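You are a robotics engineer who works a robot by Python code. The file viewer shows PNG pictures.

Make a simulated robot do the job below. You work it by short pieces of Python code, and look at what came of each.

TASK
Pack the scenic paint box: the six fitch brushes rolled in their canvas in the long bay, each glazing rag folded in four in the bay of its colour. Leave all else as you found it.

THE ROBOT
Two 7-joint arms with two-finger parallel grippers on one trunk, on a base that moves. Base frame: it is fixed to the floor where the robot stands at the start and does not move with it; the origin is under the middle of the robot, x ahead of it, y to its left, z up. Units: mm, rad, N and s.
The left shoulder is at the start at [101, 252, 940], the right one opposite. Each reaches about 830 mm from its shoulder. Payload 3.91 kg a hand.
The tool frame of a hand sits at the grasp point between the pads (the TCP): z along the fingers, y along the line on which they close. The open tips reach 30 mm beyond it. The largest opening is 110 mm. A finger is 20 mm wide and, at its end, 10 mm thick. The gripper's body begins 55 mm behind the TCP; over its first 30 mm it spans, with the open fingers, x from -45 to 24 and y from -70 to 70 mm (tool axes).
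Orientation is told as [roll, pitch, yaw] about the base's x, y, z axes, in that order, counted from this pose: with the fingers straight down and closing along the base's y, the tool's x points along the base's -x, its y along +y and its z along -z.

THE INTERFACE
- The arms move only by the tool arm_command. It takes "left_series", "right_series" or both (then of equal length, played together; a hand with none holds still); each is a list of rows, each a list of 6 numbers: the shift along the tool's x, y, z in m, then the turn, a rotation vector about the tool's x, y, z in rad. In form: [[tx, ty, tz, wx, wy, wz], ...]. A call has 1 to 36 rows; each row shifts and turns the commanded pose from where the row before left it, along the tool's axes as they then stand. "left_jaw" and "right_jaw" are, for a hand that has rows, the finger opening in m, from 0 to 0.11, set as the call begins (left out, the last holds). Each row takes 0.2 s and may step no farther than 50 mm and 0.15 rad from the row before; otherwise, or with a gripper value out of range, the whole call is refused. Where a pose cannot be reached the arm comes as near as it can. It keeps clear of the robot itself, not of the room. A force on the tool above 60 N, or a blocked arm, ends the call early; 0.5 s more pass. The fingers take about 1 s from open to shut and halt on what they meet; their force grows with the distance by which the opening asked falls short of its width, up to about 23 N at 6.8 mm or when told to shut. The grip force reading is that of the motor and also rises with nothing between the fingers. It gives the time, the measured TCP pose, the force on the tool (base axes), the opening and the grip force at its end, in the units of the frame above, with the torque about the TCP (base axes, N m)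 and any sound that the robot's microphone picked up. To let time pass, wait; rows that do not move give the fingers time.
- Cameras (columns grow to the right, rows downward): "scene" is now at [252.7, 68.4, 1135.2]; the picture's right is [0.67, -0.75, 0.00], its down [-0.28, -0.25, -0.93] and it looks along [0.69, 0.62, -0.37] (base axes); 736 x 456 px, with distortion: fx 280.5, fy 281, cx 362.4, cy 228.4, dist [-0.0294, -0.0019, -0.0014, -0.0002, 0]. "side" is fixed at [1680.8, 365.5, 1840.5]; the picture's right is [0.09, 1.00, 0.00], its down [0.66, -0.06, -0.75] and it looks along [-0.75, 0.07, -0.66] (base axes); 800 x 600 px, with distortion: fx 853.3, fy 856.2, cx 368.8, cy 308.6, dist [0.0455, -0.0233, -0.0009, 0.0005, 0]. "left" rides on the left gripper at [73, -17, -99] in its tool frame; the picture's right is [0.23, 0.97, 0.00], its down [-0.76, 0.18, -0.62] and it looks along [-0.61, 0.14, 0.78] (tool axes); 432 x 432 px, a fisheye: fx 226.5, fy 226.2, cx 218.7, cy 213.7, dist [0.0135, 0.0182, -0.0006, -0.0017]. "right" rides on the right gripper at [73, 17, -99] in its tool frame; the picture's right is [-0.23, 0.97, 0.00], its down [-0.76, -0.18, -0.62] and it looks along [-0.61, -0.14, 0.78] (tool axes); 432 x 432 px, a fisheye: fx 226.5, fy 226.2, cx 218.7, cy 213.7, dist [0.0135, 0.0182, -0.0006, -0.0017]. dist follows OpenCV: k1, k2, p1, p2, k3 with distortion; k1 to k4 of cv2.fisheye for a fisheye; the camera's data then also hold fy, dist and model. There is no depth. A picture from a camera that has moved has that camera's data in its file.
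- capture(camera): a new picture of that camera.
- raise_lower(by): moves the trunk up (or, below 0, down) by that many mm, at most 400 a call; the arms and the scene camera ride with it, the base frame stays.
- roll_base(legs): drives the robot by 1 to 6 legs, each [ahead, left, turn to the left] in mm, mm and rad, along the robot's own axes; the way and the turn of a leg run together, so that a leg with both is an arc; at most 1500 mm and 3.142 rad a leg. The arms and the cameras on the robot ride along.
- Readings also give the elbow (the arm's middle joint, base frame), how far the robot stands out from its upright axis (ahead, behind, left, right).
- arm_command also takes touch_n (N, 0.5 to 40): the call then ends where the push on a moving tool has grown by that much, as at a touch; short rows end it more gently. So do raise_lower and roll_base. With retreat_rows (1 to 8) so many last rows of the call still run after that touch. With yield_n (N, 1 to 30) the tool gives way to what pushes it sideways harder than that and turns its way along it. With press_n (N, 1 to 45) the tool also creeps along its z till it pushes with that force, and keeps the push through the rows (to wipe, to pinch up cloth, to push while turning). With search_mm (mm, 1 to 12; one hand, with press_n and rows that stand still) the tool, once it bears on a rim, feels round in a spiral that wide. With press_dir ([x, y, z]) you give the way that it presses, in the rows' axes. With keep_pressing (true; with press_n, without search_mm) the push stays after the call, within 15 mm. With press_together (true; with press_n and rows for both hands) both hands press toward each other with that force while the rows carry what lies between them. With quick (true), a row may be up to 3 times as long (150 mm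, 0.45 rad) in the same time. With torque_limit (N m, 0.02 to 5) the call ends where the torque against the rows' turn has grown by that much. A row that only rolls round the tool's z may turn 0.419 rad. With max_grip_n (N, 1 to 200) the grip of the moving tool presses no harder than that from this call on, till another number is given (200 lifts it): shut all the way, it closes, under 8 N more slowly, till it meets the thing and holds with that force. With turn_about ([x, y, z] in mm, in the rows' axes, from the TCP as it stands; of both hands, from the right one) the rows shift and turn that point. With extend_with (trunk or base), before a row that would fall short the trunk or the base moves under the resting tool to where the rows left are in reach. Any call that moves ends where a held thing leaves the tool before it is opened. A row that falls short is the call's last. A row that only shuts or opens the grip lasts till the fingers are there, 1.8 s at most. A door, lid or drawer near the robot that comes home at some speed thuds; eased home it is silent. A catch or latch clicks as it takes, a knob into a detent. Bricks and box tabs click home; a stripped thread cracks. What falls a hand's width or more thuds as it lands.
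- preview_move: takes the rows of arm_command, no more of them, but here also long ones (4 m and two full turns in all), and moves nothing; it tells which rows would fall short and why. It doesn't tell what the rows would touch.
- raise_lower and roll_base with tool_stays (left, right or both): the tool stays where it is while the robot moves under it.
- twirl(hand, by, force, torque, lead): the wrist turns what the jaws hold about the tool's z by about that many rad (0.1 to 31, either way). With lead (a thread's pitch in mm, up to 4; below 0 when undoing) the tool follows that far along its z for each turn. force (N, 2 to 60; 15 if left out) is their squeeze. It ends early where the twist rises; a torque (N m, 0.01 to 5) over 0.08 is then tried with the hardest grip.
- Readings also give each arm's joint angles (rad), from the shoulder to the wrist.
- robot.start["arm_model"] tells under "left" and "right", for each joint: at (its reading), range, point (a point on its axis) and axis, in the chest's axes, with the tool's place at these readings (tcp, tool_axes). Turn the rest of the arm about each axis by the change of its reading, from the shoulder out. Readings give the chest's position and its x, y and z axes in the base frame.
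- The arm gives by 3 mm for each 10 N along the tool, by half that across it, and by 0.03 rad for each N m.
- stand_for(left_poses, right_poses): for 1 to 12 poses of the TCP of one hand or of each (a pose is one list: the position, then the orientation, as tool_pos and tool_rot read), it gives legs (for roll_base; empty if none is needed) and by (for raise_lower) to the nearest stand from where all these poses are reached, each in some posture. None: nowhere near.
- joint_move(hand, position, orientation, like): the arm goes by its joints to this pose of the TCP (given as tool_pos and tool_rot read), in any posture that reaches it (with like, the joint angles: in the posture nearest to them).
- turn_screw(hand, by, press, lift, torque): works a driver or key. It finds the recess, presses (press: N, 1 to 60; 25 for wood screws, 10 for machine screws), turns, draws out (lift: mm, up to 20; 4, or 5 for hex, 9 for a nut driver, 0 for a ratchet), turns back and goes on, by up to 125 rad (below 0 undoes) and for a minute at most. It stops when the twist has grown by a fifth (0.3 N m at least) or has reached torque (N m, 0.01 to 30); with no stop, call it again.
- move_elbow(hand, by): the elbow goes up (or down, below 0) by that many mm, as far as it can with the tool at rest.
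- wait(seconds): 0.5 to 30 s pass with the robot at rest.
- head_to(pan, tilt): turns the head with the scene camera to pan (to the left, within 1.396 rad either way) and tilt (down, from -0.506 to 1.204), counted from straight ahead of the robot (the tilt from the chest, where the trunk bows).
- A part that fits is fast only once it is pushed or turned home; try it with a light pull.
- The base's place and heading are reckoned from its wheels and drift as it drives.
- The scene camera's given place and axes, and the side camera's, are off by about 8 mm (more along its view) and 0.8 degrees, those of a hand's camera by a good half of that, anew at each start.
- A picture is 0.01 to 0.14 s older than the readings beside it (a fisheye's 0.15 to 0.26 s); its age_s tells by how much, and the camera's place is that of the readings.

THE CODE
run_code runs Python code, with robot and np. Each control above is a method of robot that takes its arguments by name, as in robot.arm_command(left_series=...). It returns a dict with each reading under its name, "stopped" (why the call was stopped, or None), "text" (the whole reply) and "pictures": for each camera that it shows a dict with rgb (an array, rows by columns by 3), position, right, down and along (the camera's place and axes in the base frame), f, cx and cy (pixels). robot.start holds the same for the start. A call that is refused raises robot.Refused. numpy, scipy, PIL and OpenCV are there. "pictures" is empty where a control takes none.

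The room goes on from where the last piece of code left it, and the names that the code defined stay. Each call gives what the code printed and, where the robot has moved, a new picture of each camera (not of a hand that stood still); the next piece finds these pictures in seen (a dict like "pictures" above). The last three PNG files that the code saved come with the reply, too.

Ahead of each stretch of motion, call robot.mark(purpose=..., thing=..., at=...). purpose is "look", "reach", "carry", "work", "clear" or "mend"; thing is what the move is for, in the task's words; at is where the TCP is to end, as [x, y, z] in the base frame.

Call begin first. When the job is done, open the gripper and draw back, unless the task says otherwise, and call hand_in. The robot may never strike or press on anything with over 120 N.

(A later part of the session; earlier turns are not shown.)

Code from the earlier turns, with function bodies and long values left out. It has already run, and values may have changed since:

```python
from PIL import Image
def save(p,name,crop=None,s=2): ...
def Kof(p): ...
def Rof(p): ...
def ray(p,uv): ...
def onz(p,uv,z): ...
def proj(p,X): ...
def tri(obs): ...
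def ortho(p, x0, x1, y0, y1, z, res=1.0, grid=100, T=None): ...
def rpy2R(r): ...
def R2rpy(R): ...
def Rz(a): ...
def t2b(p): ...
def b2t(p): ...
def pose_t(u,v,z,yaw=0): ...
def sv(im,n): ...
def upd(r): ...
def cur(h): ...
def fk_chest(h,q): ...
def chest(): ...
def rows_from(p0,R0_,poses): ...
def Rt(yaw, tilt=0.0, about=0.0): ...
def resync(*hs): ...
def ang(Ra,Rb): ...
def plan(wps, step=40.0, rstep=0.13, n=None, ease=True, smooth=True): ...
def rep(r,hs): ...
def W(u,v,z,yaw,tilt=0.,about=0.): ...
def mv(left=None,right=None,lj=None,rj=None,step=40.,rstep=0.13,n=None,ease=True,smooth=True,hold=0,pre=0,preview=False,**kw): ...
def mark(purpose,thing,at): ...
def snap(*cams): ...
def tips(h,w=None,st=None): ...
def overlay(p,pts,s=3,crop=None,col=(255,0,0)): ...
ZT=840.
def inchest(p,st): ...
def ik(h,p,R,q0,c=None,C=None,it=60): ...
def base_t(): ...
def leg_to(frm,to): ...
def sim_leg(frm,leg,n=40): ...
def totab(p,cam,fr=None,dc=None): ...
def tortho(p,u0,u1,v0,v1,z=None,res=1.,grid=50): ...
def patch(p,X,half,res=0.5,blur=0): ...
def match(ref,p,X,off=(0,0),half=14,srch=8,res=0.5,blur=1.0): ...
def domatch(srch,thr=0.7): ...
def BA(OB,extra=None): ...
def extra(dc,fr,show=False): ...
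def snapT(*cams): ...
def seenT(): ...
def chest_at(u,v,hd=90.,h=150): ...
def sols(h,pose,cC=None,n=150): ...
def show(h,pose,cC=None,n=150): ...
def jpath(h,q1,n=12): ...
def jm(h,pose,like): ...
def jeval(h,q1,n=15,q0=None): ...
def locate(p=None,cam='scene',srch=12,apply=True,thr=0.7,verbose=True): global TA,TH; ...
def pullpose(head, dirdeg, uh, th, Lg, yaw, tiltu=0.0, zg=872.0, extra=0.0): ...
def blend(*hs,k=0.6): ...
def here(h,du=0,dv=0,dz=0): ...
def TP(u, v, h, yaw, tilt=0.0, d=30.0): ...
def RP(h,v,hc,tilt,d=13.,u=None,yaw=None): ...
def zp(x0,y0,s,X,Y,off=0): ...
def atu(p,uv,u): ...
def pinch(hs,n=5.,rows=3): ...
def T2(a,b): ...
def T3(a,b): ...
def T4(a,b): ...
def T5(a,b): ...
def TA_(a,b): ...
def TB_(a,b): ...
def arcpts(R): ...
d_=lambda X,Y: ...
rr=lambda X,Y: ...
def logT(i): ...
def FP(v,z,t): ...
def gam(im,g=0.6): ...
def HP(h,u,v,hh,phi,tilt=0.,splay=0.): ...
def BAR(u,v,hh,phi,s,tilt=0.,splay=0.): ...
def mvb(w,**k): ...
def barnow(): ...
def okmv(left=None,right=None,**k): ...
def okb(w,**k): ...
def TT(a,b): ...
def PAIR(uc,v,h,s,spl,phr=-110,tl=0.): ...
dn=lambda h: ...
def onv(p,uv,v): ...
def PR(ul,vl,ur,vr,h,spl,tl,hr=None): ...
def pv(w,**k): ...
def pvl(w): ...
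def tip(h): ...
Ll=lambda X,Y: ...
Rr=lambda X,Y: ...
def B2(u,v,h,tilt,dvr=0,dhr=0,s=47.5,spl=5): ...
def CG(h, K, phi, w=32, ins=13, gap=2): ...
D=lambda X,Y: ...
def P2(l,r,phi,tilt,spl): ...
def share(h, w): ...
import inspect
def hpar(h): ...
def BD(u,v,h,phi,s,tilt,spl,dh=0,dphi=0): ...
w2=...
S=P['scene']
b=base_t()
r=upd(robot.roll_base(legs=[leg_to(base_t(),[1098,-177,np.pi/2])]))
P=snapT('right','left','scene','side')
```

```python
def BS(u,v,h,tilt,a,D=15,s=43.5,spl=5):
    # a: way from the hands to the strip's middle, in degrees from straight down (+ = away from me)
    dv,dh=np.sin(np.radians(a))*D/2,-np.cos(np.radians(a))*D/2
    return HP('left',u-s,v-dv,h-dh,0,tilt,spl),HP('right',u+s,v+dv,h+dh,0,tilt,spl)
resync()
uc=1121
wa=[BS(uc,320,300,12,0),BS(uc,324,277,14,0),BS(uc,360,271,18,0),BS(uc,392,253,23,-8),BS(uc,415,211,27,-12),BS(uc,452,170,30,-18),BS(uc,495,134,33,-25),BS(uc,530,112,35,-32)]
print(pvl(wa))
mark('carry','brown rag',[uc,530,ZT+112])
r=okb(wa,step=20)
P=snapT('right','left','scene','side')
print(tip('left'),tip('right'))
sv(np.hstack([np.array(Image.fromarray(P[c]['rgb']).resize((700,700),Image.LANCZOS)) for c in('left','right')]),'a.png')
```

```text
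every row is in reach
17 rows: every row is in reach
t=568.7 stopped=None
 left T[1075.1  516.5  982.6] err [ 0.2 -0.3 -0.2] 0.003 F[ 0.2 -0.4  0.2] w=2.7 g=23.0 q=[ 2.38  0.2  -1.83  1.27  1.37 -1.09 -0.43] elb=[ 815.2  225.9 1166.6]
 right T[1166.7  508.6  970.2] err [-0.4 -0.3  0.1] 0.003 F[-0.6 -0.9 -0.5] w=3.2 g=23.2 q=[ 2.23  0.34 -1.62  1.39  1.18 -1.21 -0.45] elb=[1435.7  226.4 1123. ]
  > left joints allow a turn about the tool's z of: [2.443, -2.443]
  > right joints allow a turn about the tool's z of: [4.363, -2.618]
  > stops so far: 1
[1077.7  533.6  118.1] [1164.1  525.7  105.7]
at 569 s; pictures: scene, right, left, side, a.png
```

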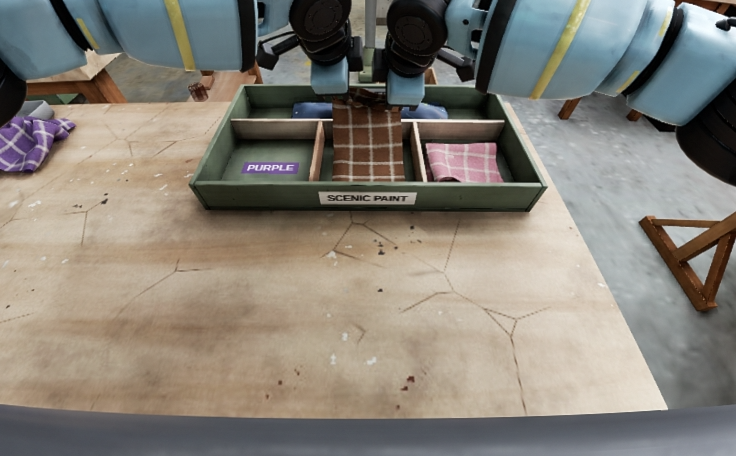

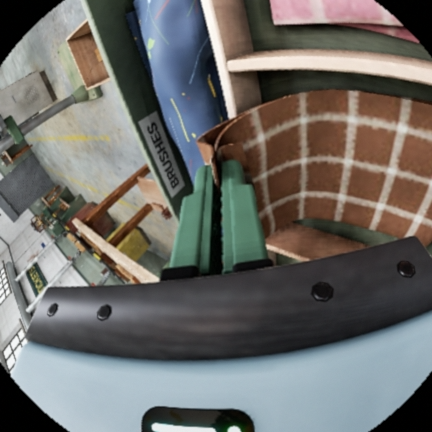

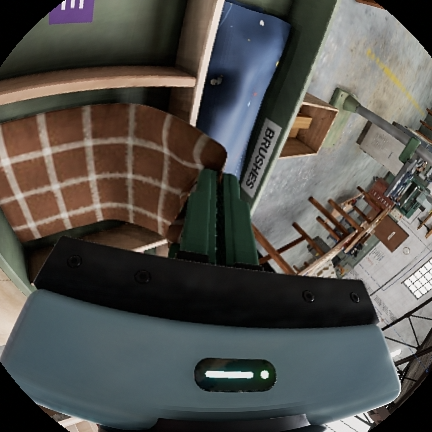

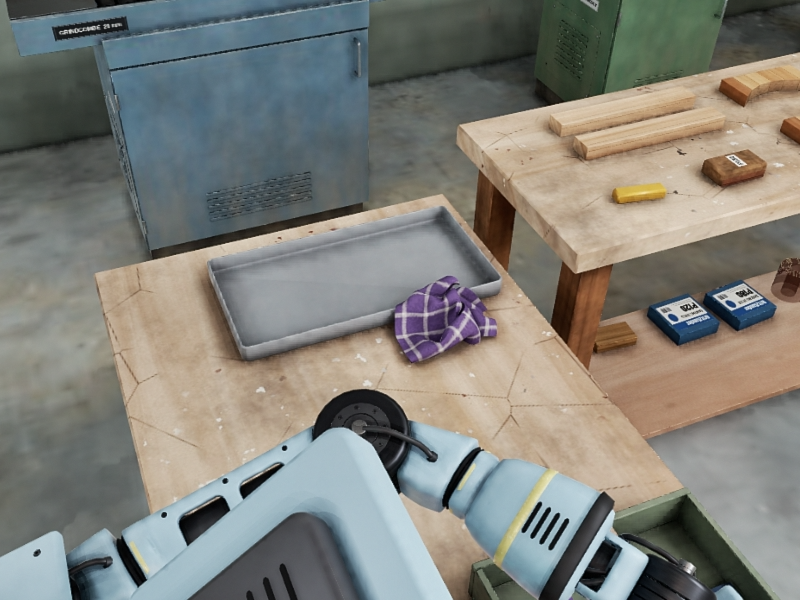

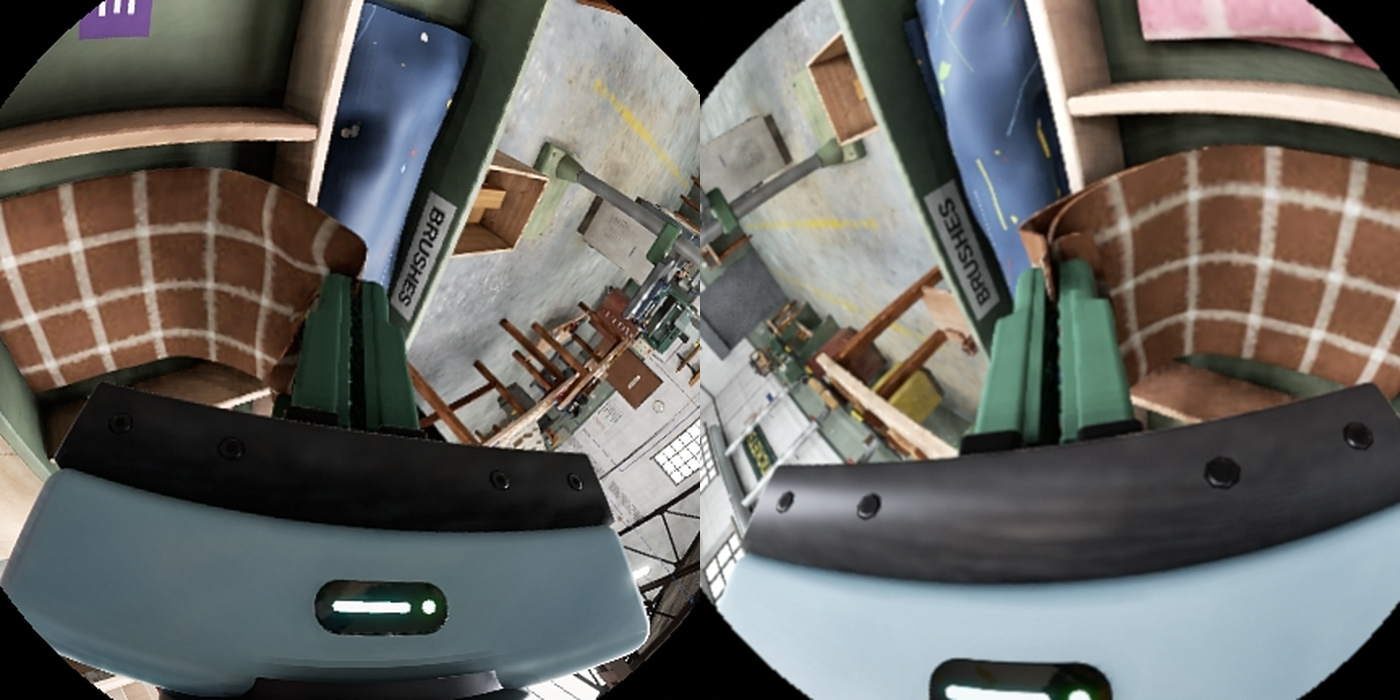

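```python
a=tortho(P['left'],1010,1230,340,560,z=ZT+13,res=0.33,grid=20)
b=tortho(P['right'],1010,1230,340,560,z=ZT+13,res=0.33,grid=20)
sv(np.hstack([a,b]),'a.png')
sv(np.array(Image.fromarray(P['scene']['rgb'][70:220,290:450]).resize((1120,1050),Image.LANCZOS)),'b.png')
```

```text
at 569 s; pictures: a.png, b.png
```

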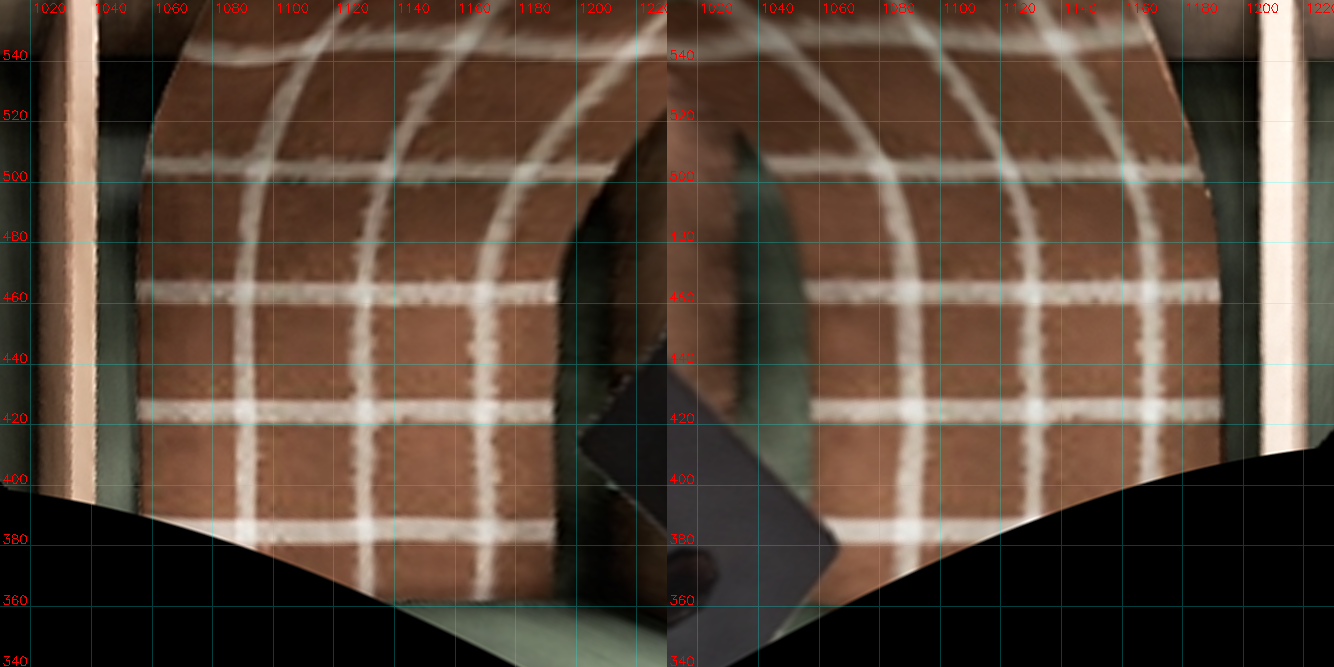

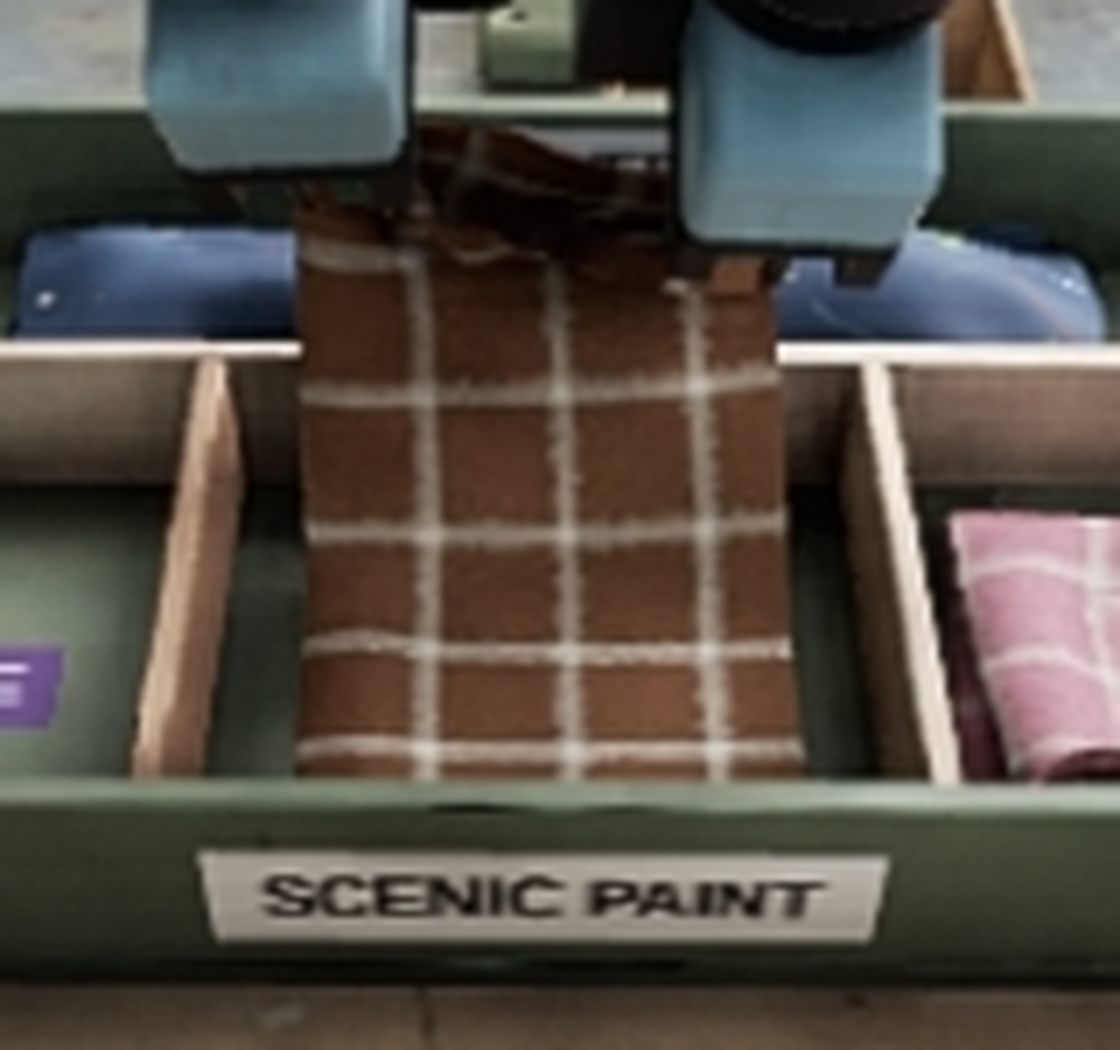

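```python
wb=[BS(1122,539,130,35,-28),BS(1122,535,99,34,-5),BS(1122,500,97,31,15),BS(1122,460,82,27,40),BS(1122,434,62,23,60),BS(1122,421,46,21,70)]
print(pvl(wb))
mark('work','brown rag',[1122,421,ZT+46])
r=okb(wb,step=14)
P=snapT('right','left','scene')
print(tip('left'),tip('right'))
sv(np.hstack([np.array(Image.fromarray(P[c]['rgb']).resize((700,700),Image.LANCZOS)) for c in('left','right')]),'a.png')
a=tortho(P['left'],1010,1230,340,560,z=ZT+15,res=0.33,grid=20)
b=tortho(P['right'],1010,1230,340,560,z=ZT+15,res=0.33,grid=20)
sv(np.hstack([a,b]),'b.png')
```

```text
every row is in reach
15 rows: every row is in reach
t=572.4 stopped=None
 left T[1077.1  403.4  915.3] err [ 1.2  0.2 -1.2] 0.004 F[-0.5  0.1  0.3] w=2.7 g=23.5 q=[ 2.34  0.3  -1.86  1.63  1.44 -1.17 -0.21] elb=[ 778.8  219.9 1157.7]
 right T[1166.1  417.6  910.3] err [-2.   0.3 -1. ] 0.003 F[-0.4  0.2  0.1] w=3.2 g=22.8 q=[ 2.15  0.42 -1.64  1.64  1.29 -1.32 -0.31] elb=[1463.1  218.  1104.6]
  > left joints allow a turn about the tool's z of: [2.793, -2.443]
  > right joints allow a turn about the tool's z of: [3.84, -2.618]
  > stops so far: 1
[1079.9  414.1   47.4] [1163.4  428.3   42.4]
at 572 s; pictures: scene, right, left, side, a.png, b.png
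```

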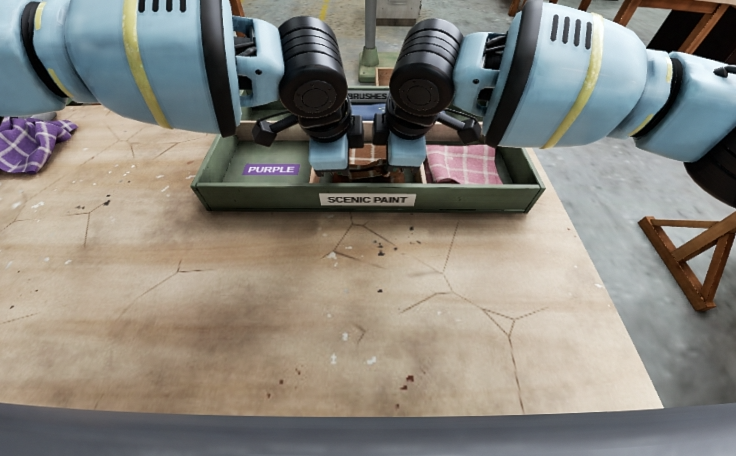

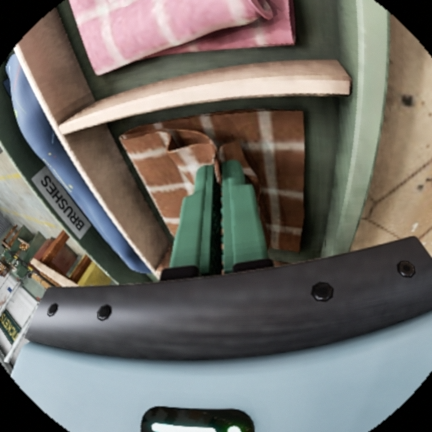

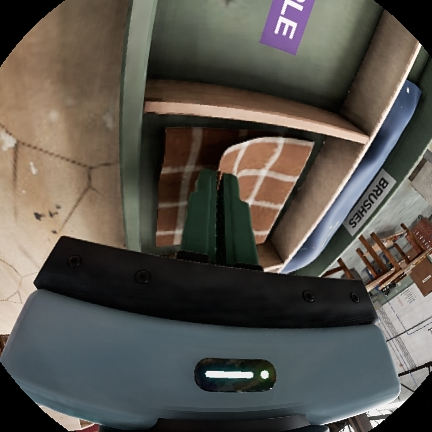

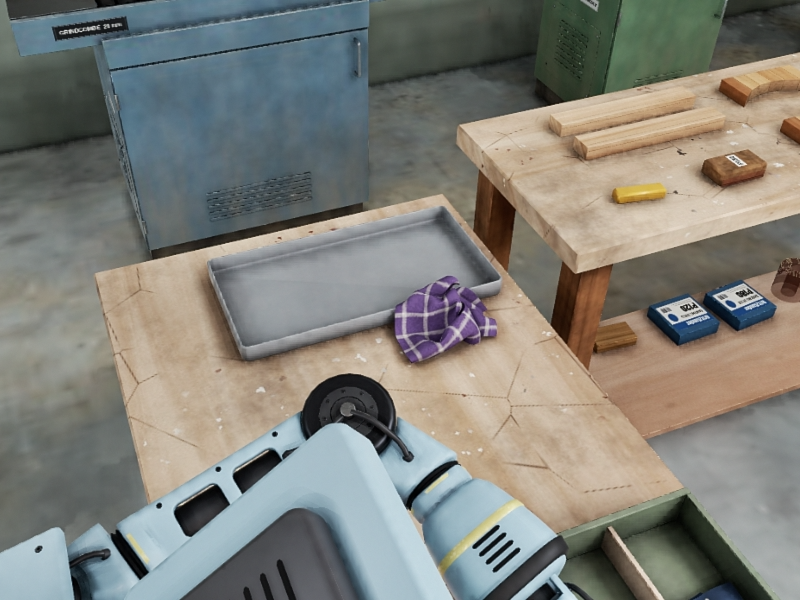

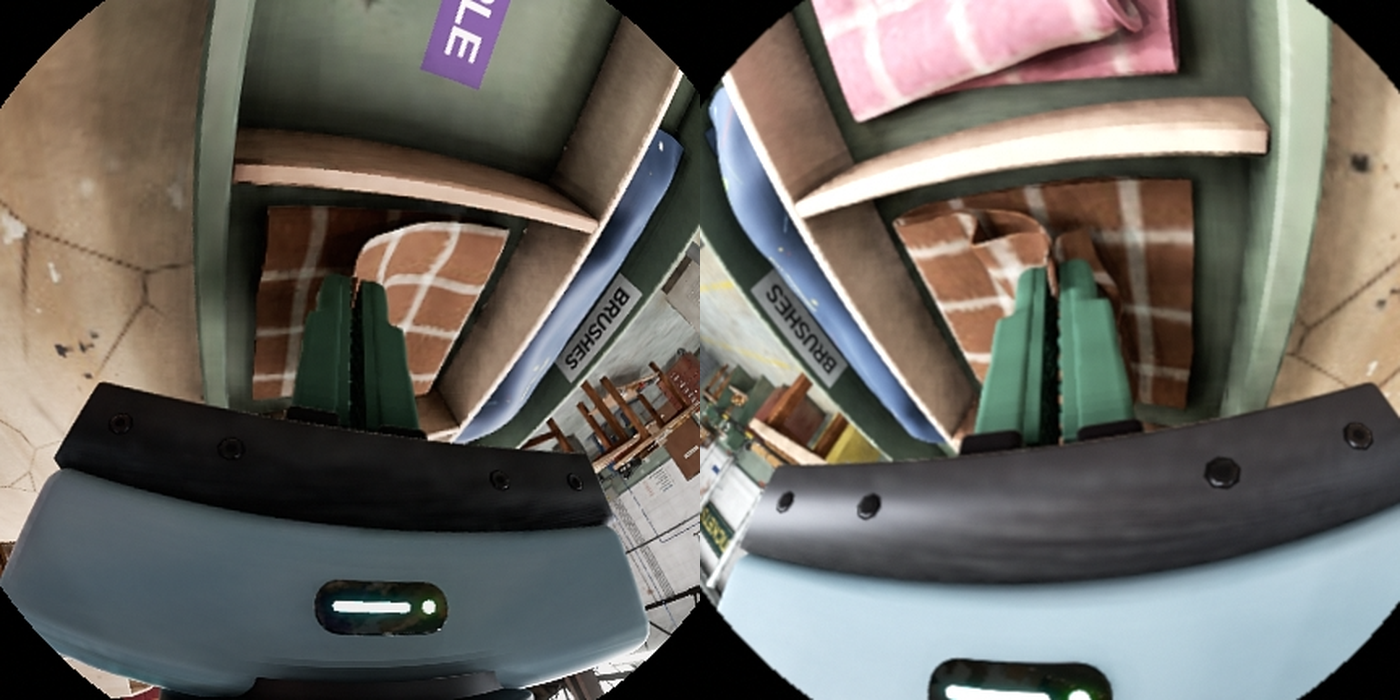

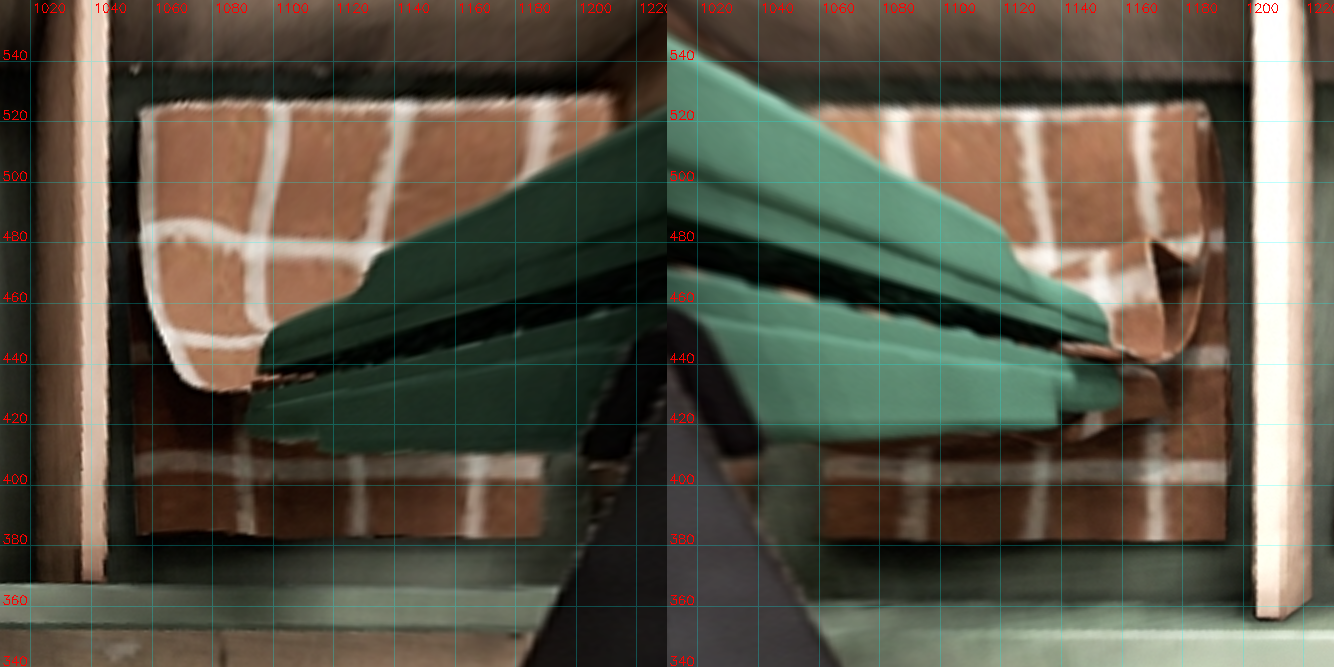

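```python
mark('work','brown rag',[1123,416,ZT+32])
r=okb([BS(1122.5,416,37,20,78),BS(1123,415.5,32,19,82)],n=3)
print(tip('left'),tip('right'))
mark('clear','brown rag',[1123,378,ZT+135])
wc=[BS(1123,411,45,19,90),BS(1123,397,88,19,90),BS(1123,378,135,19,90)]
r=okb(wc,step=20,pre=2,lj=32,rj=32)
P=snapT('right','left','scene')
sv(np.hstack([np.array(Image.fromarray(P[c]['rgb']).resize((700,700),Image.LANCZOS)) for c in('left','right')]),'a.png')
a=tortho(P['left'],1010,1230,340,560,z=ZT+15,res=0.33,grid=20)
b=tortho(P['right'],1010,1230,340,560,z=ZT+15,res=0.33,grid=20)
sv(np.hstack([a,b]),'b.png')
```

```text
3 rows: every row is in reach
t=573.3 stopped=None
 left T[1077.1  397.4  902. ] err [ 0.3 -0.9  0.7] 0.003 F[ 0.6  0.3 -0.6] w=2.7 g=22.9 q=[ 2.31  0.29 -1.86  1.62  1.45 -1.16 -0.21] elb=[ 782.7  223.8 1146.2]
 right T[1168.4  415.1  899.5] err [-0.7  1.9  0.3] 0.003 F[ 0.4 -0.5 -0.1] w=3.2 g=23.3 q=[ 2.13  0.42 -1.64  1.63  1.31 -1.32 -0.32] elb=[1463.1  221.8 1099.4]
  > left joints allow a turn about the tool's z of: [2.793, -2.618]
  > right joints allow a turn about the tool's z of: [3.84, -2.618]
  > stops so far: 1
[1079.8  407.2   33.8] [1165.7  424.9   31.2]
7 rows: every row is in reach
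t=576.0 stopped=None
 left T[1076.5  361.9 1003.5] err [-0.4  1.1  0.2] 0.003 F[-0.4 -0.8  0. ] w=32.6 g=0.1 q=[ 2.49  0.34 -1.75  1.73  1.61 -1.32 -0.19] elb=[ 768.1  202.8 1198.9]
 right T[1170.   376.3 1002.9] err [ 0.9  0.5 -0.4] 0.002 F[0.8 0.5 0. ] w=31.7 g=0.1 q=[ 2.31  0.45 -1.54  1.75  1.48 -1.49 -0.27] elb=[1474.4  209.8 1148.5]
  > left joints allow a turn about the tool's z of: [2.793, -2.618]
  > right joints allow a turn about the tool's z of: [3.316, -2.618]
  > stops so far: 1
at 576 s; pictures: scene, right, left, side, a.png, b.png
```

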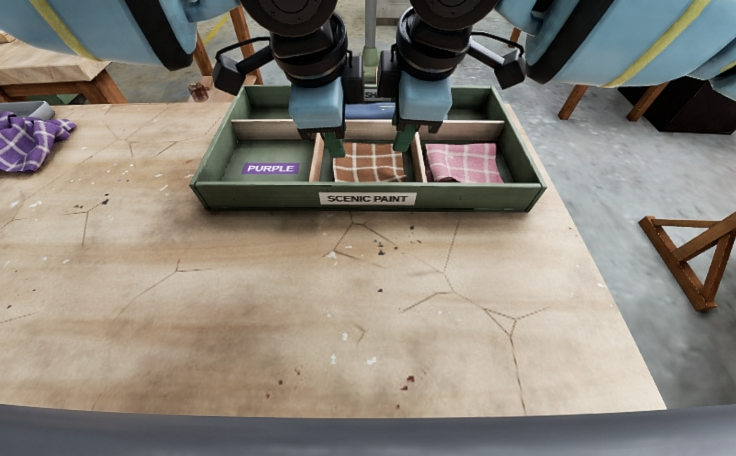

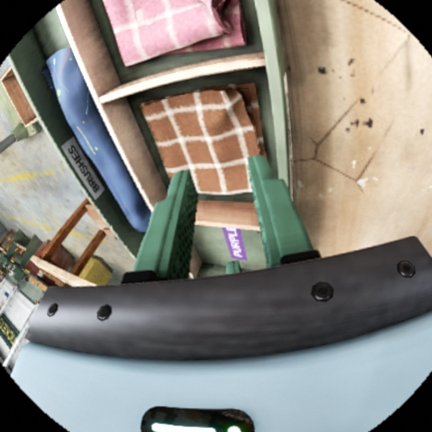

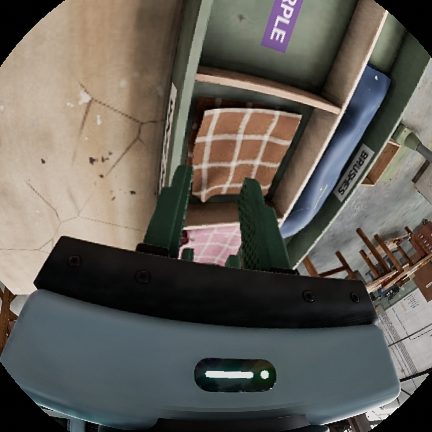

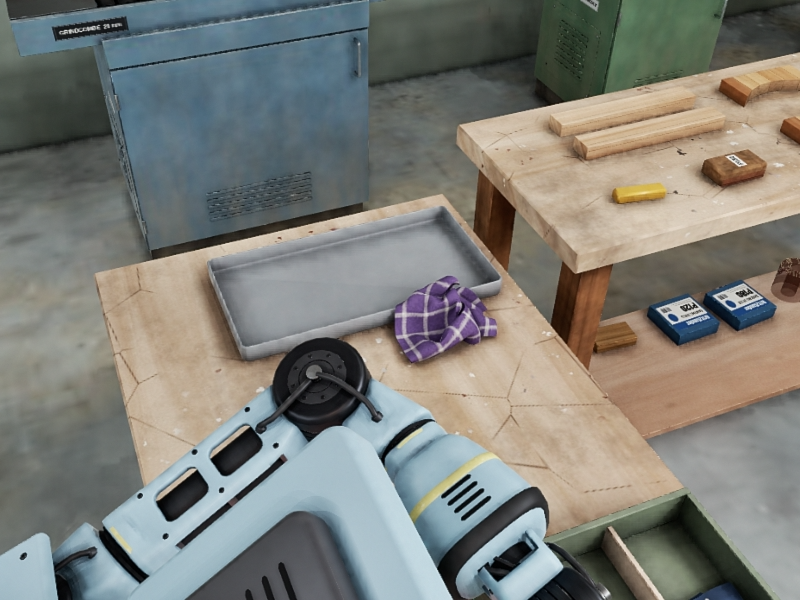

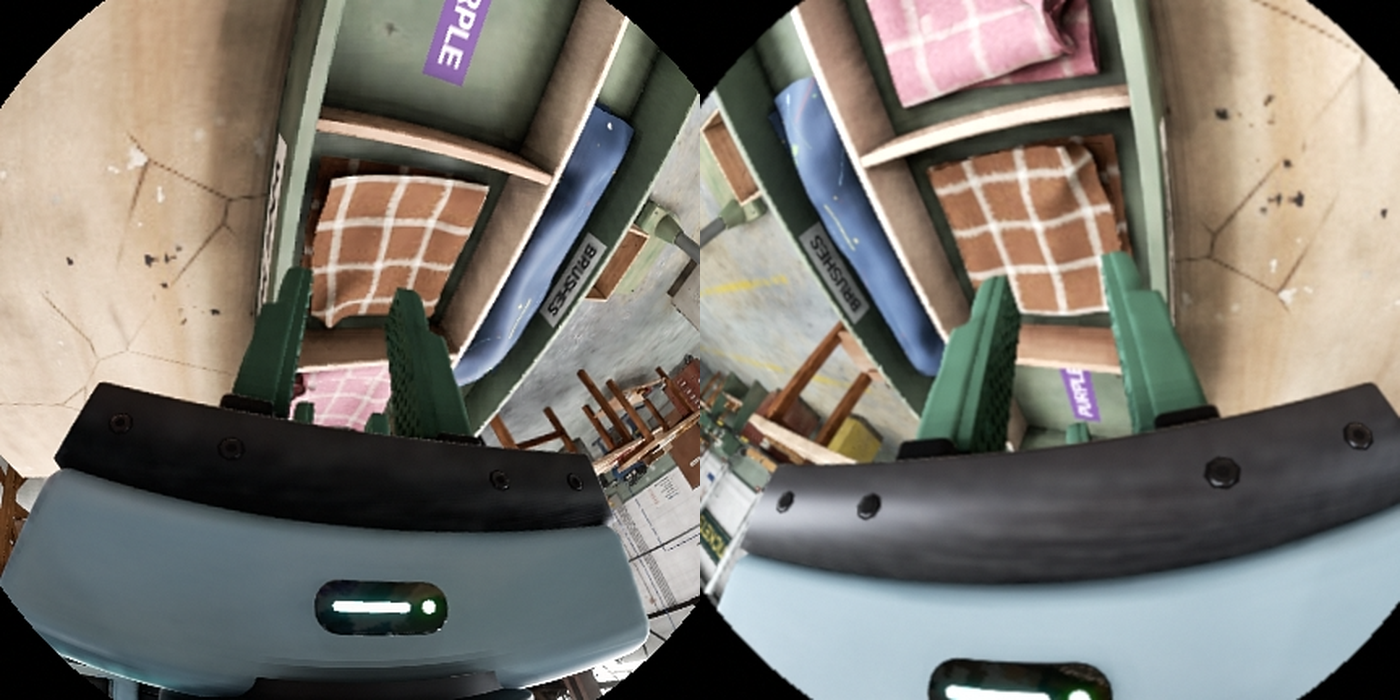

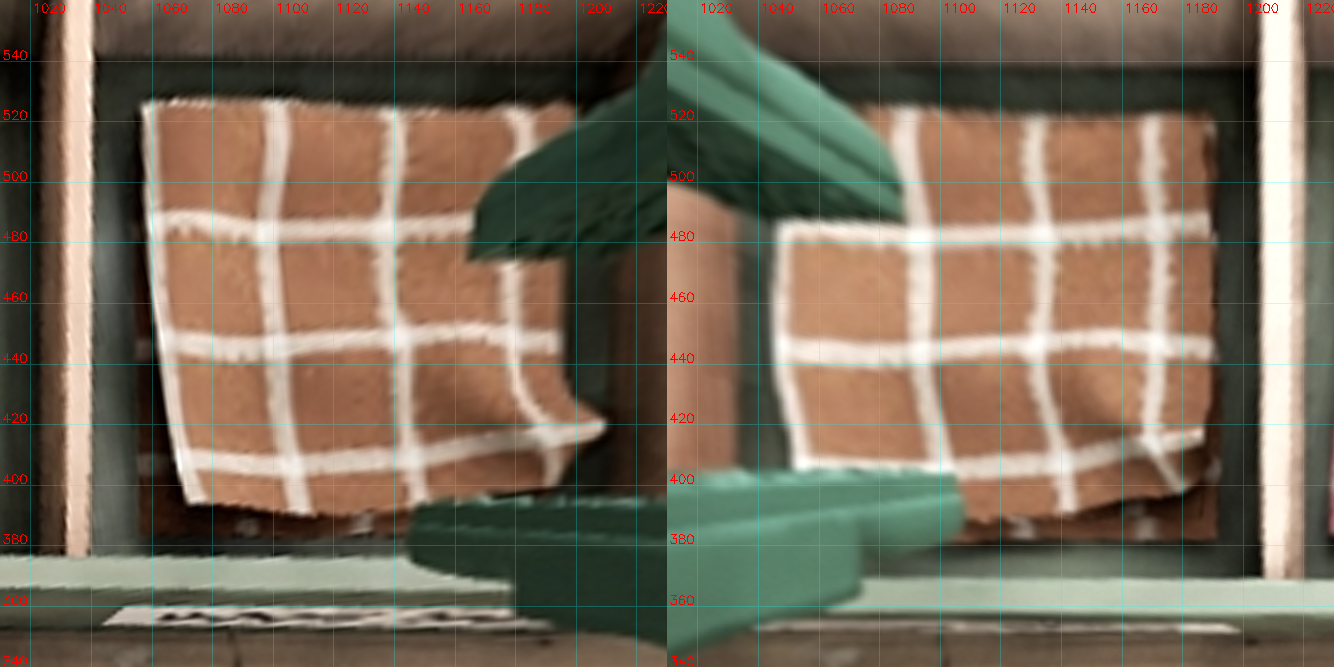

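```python
def crop(p,x0,y0,x1,y1,s,g=0.8):
    im=np.array(Image.fromarray(p['rgb'][y0:y1,x0:x1]).resize((int((x1-x0)*s),int((y1-y0)*s)),Image.LANCZOS))
    return gam(im,g)
sv(np.hstack([crop(P['right'],190,70,280,170,8,0.7),crop(P['left'],170,130,260,230,8,0.7)]),'a.png')
sv(crop(P['scene'],310,125,520,200,6),'b.png')
# height of the hump
print(tri([(P['left'],(331/700*432,328/700*432)),(P['right'],((1082-700)/700*432,143/700*432))]))
```

```text
(array([1190.5,  403.8,  875.4]), [8.2, 8.2])
at 576 s; pictures: a.png, b.png
```

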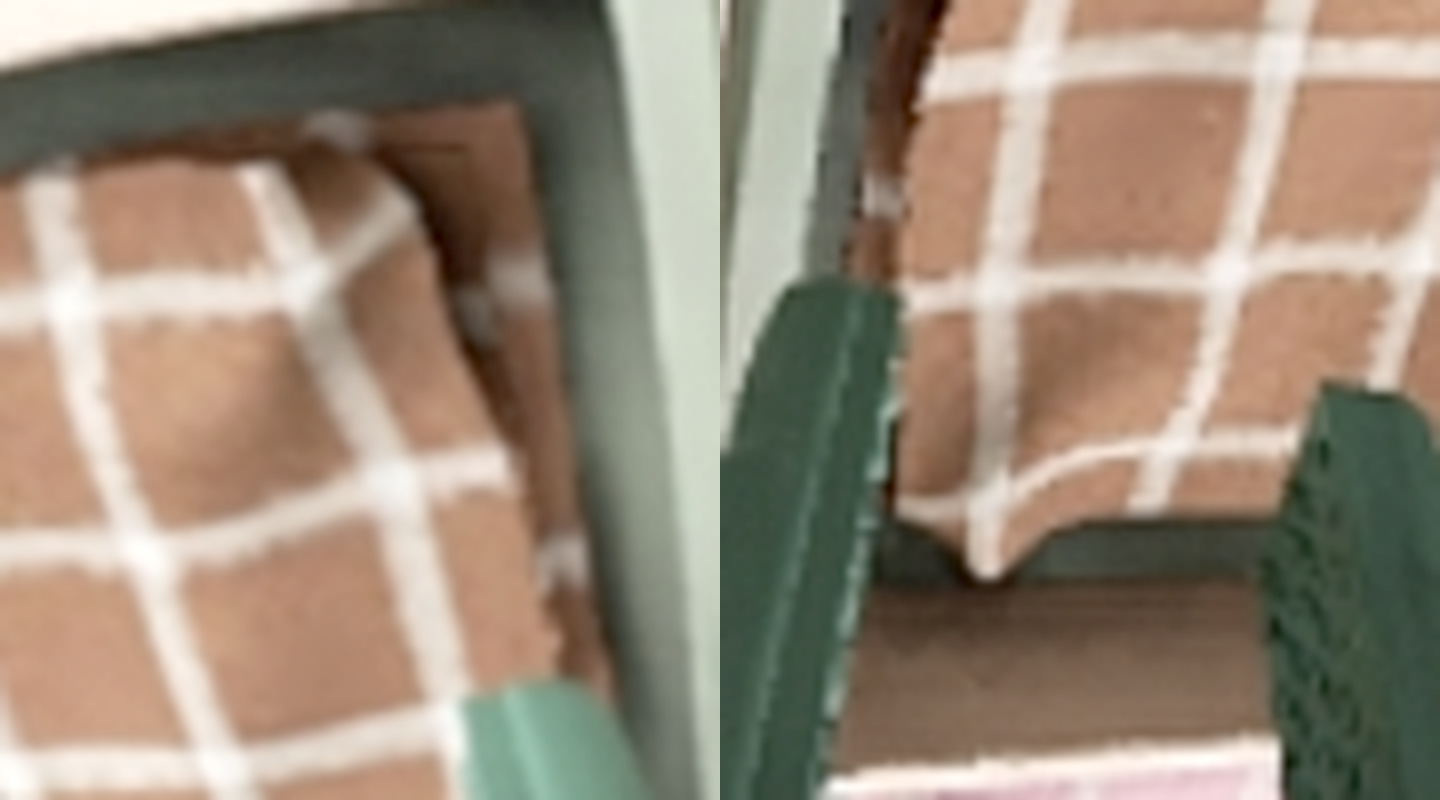

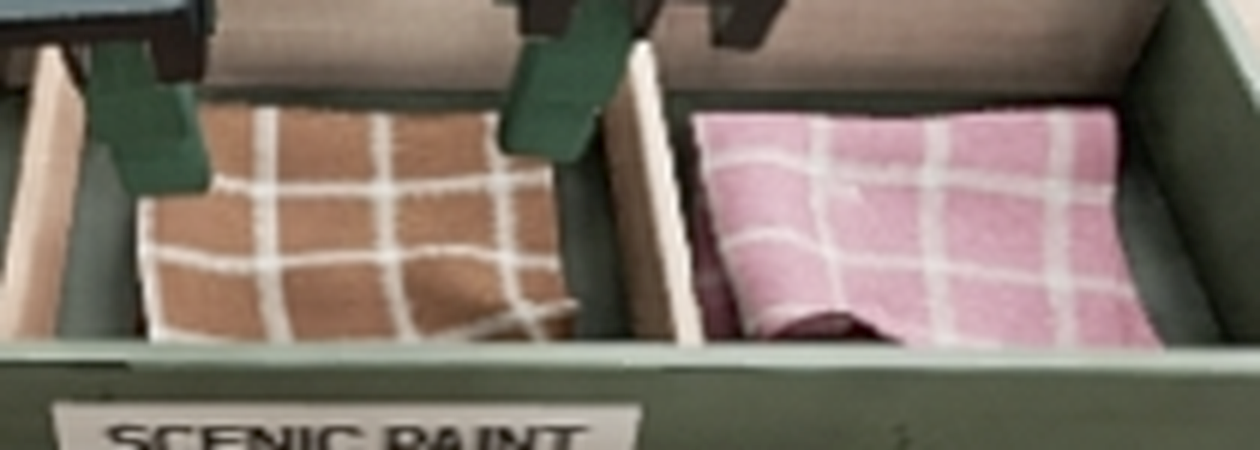

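```python
print(tri([(P['scene'],(406.3,175.5)),(P['left'],(203.5,202.3)),(P['right'],(221.9,90.6))]))
print(tri([(P['left'],(203.5,202.3)),(P['right'],(221.9,90.6))]))
# a plain crossing for comparison
print(tri([(P['left'],(170+(1232-720)/8,130+275/8)),(P['right'],(190+150/8,70+555/8)),(P['scene'],(310+392/6,125+255/6))]))
sv(crop(P['right'],100,0,270,80,7,0.9),'a.png')
sv(np.hstack([tortho(P['right'],1200,1410,340,560,z=ZT+15,res=0.33,grid=20),tortho(P['scene'],1200,1410,340,560,z=ZT+15,res=0.33,grid=20)]),'b.png')
```

```text
(array([1192.2,  410.1,  874.2]), [1.4, 1.8, 1.4])
(array([1191.3,  410.1,  875.3]), [1.3, 1.3])
(array([1136.9,  442.2,  864.4]), [2.6, 2.0, 2.5])
at 576 s; pictures: a.png, b.png
```

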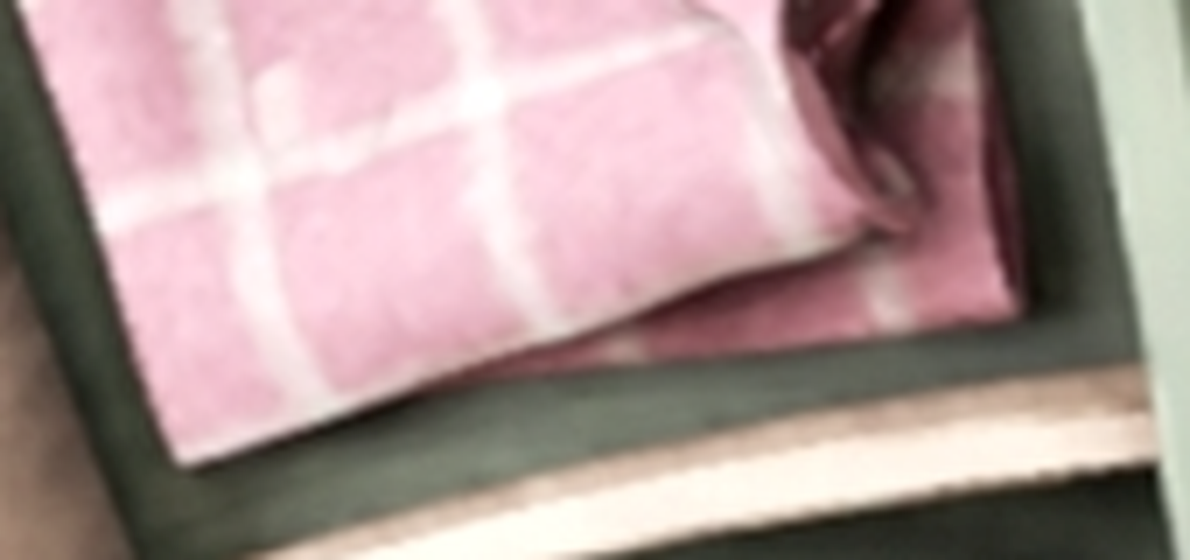

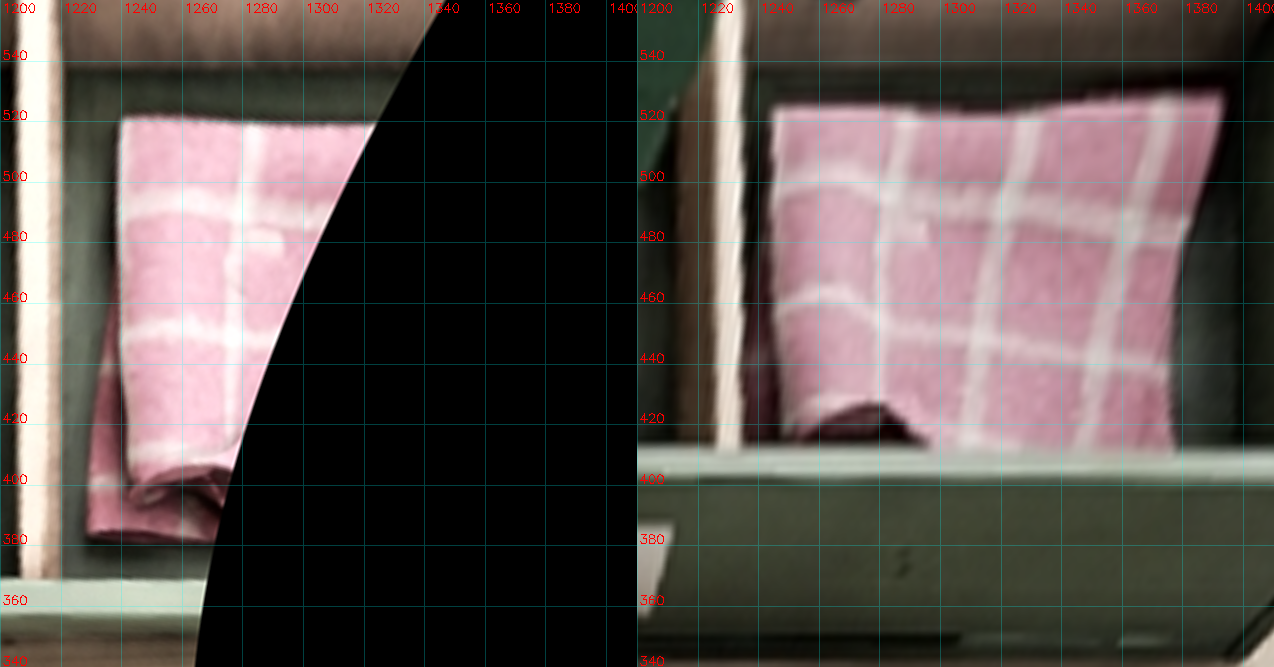

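```python
def avg(cam,n=8):
    ps=[snapT(cam)[cam] for i in range(n)]
    p=dict(ps[-1]);p['rgb']=np.mean([q['rgb'].astype(float) for q in ps],0).astype(np.uint8);return p
SD=avg('side')
sv(crop(SD,380,265,510,375,9,0.7),'a.png')
sv(crop(P['scene'],0,90,100,185,10,0.7),'b.png')
sv(tortho(SD,240,480,420,680,z=ZT+15,res=0.25,grid=50),'c.png')
```

```text
at 576 s; pictures: a.png, b.png, c.png
```

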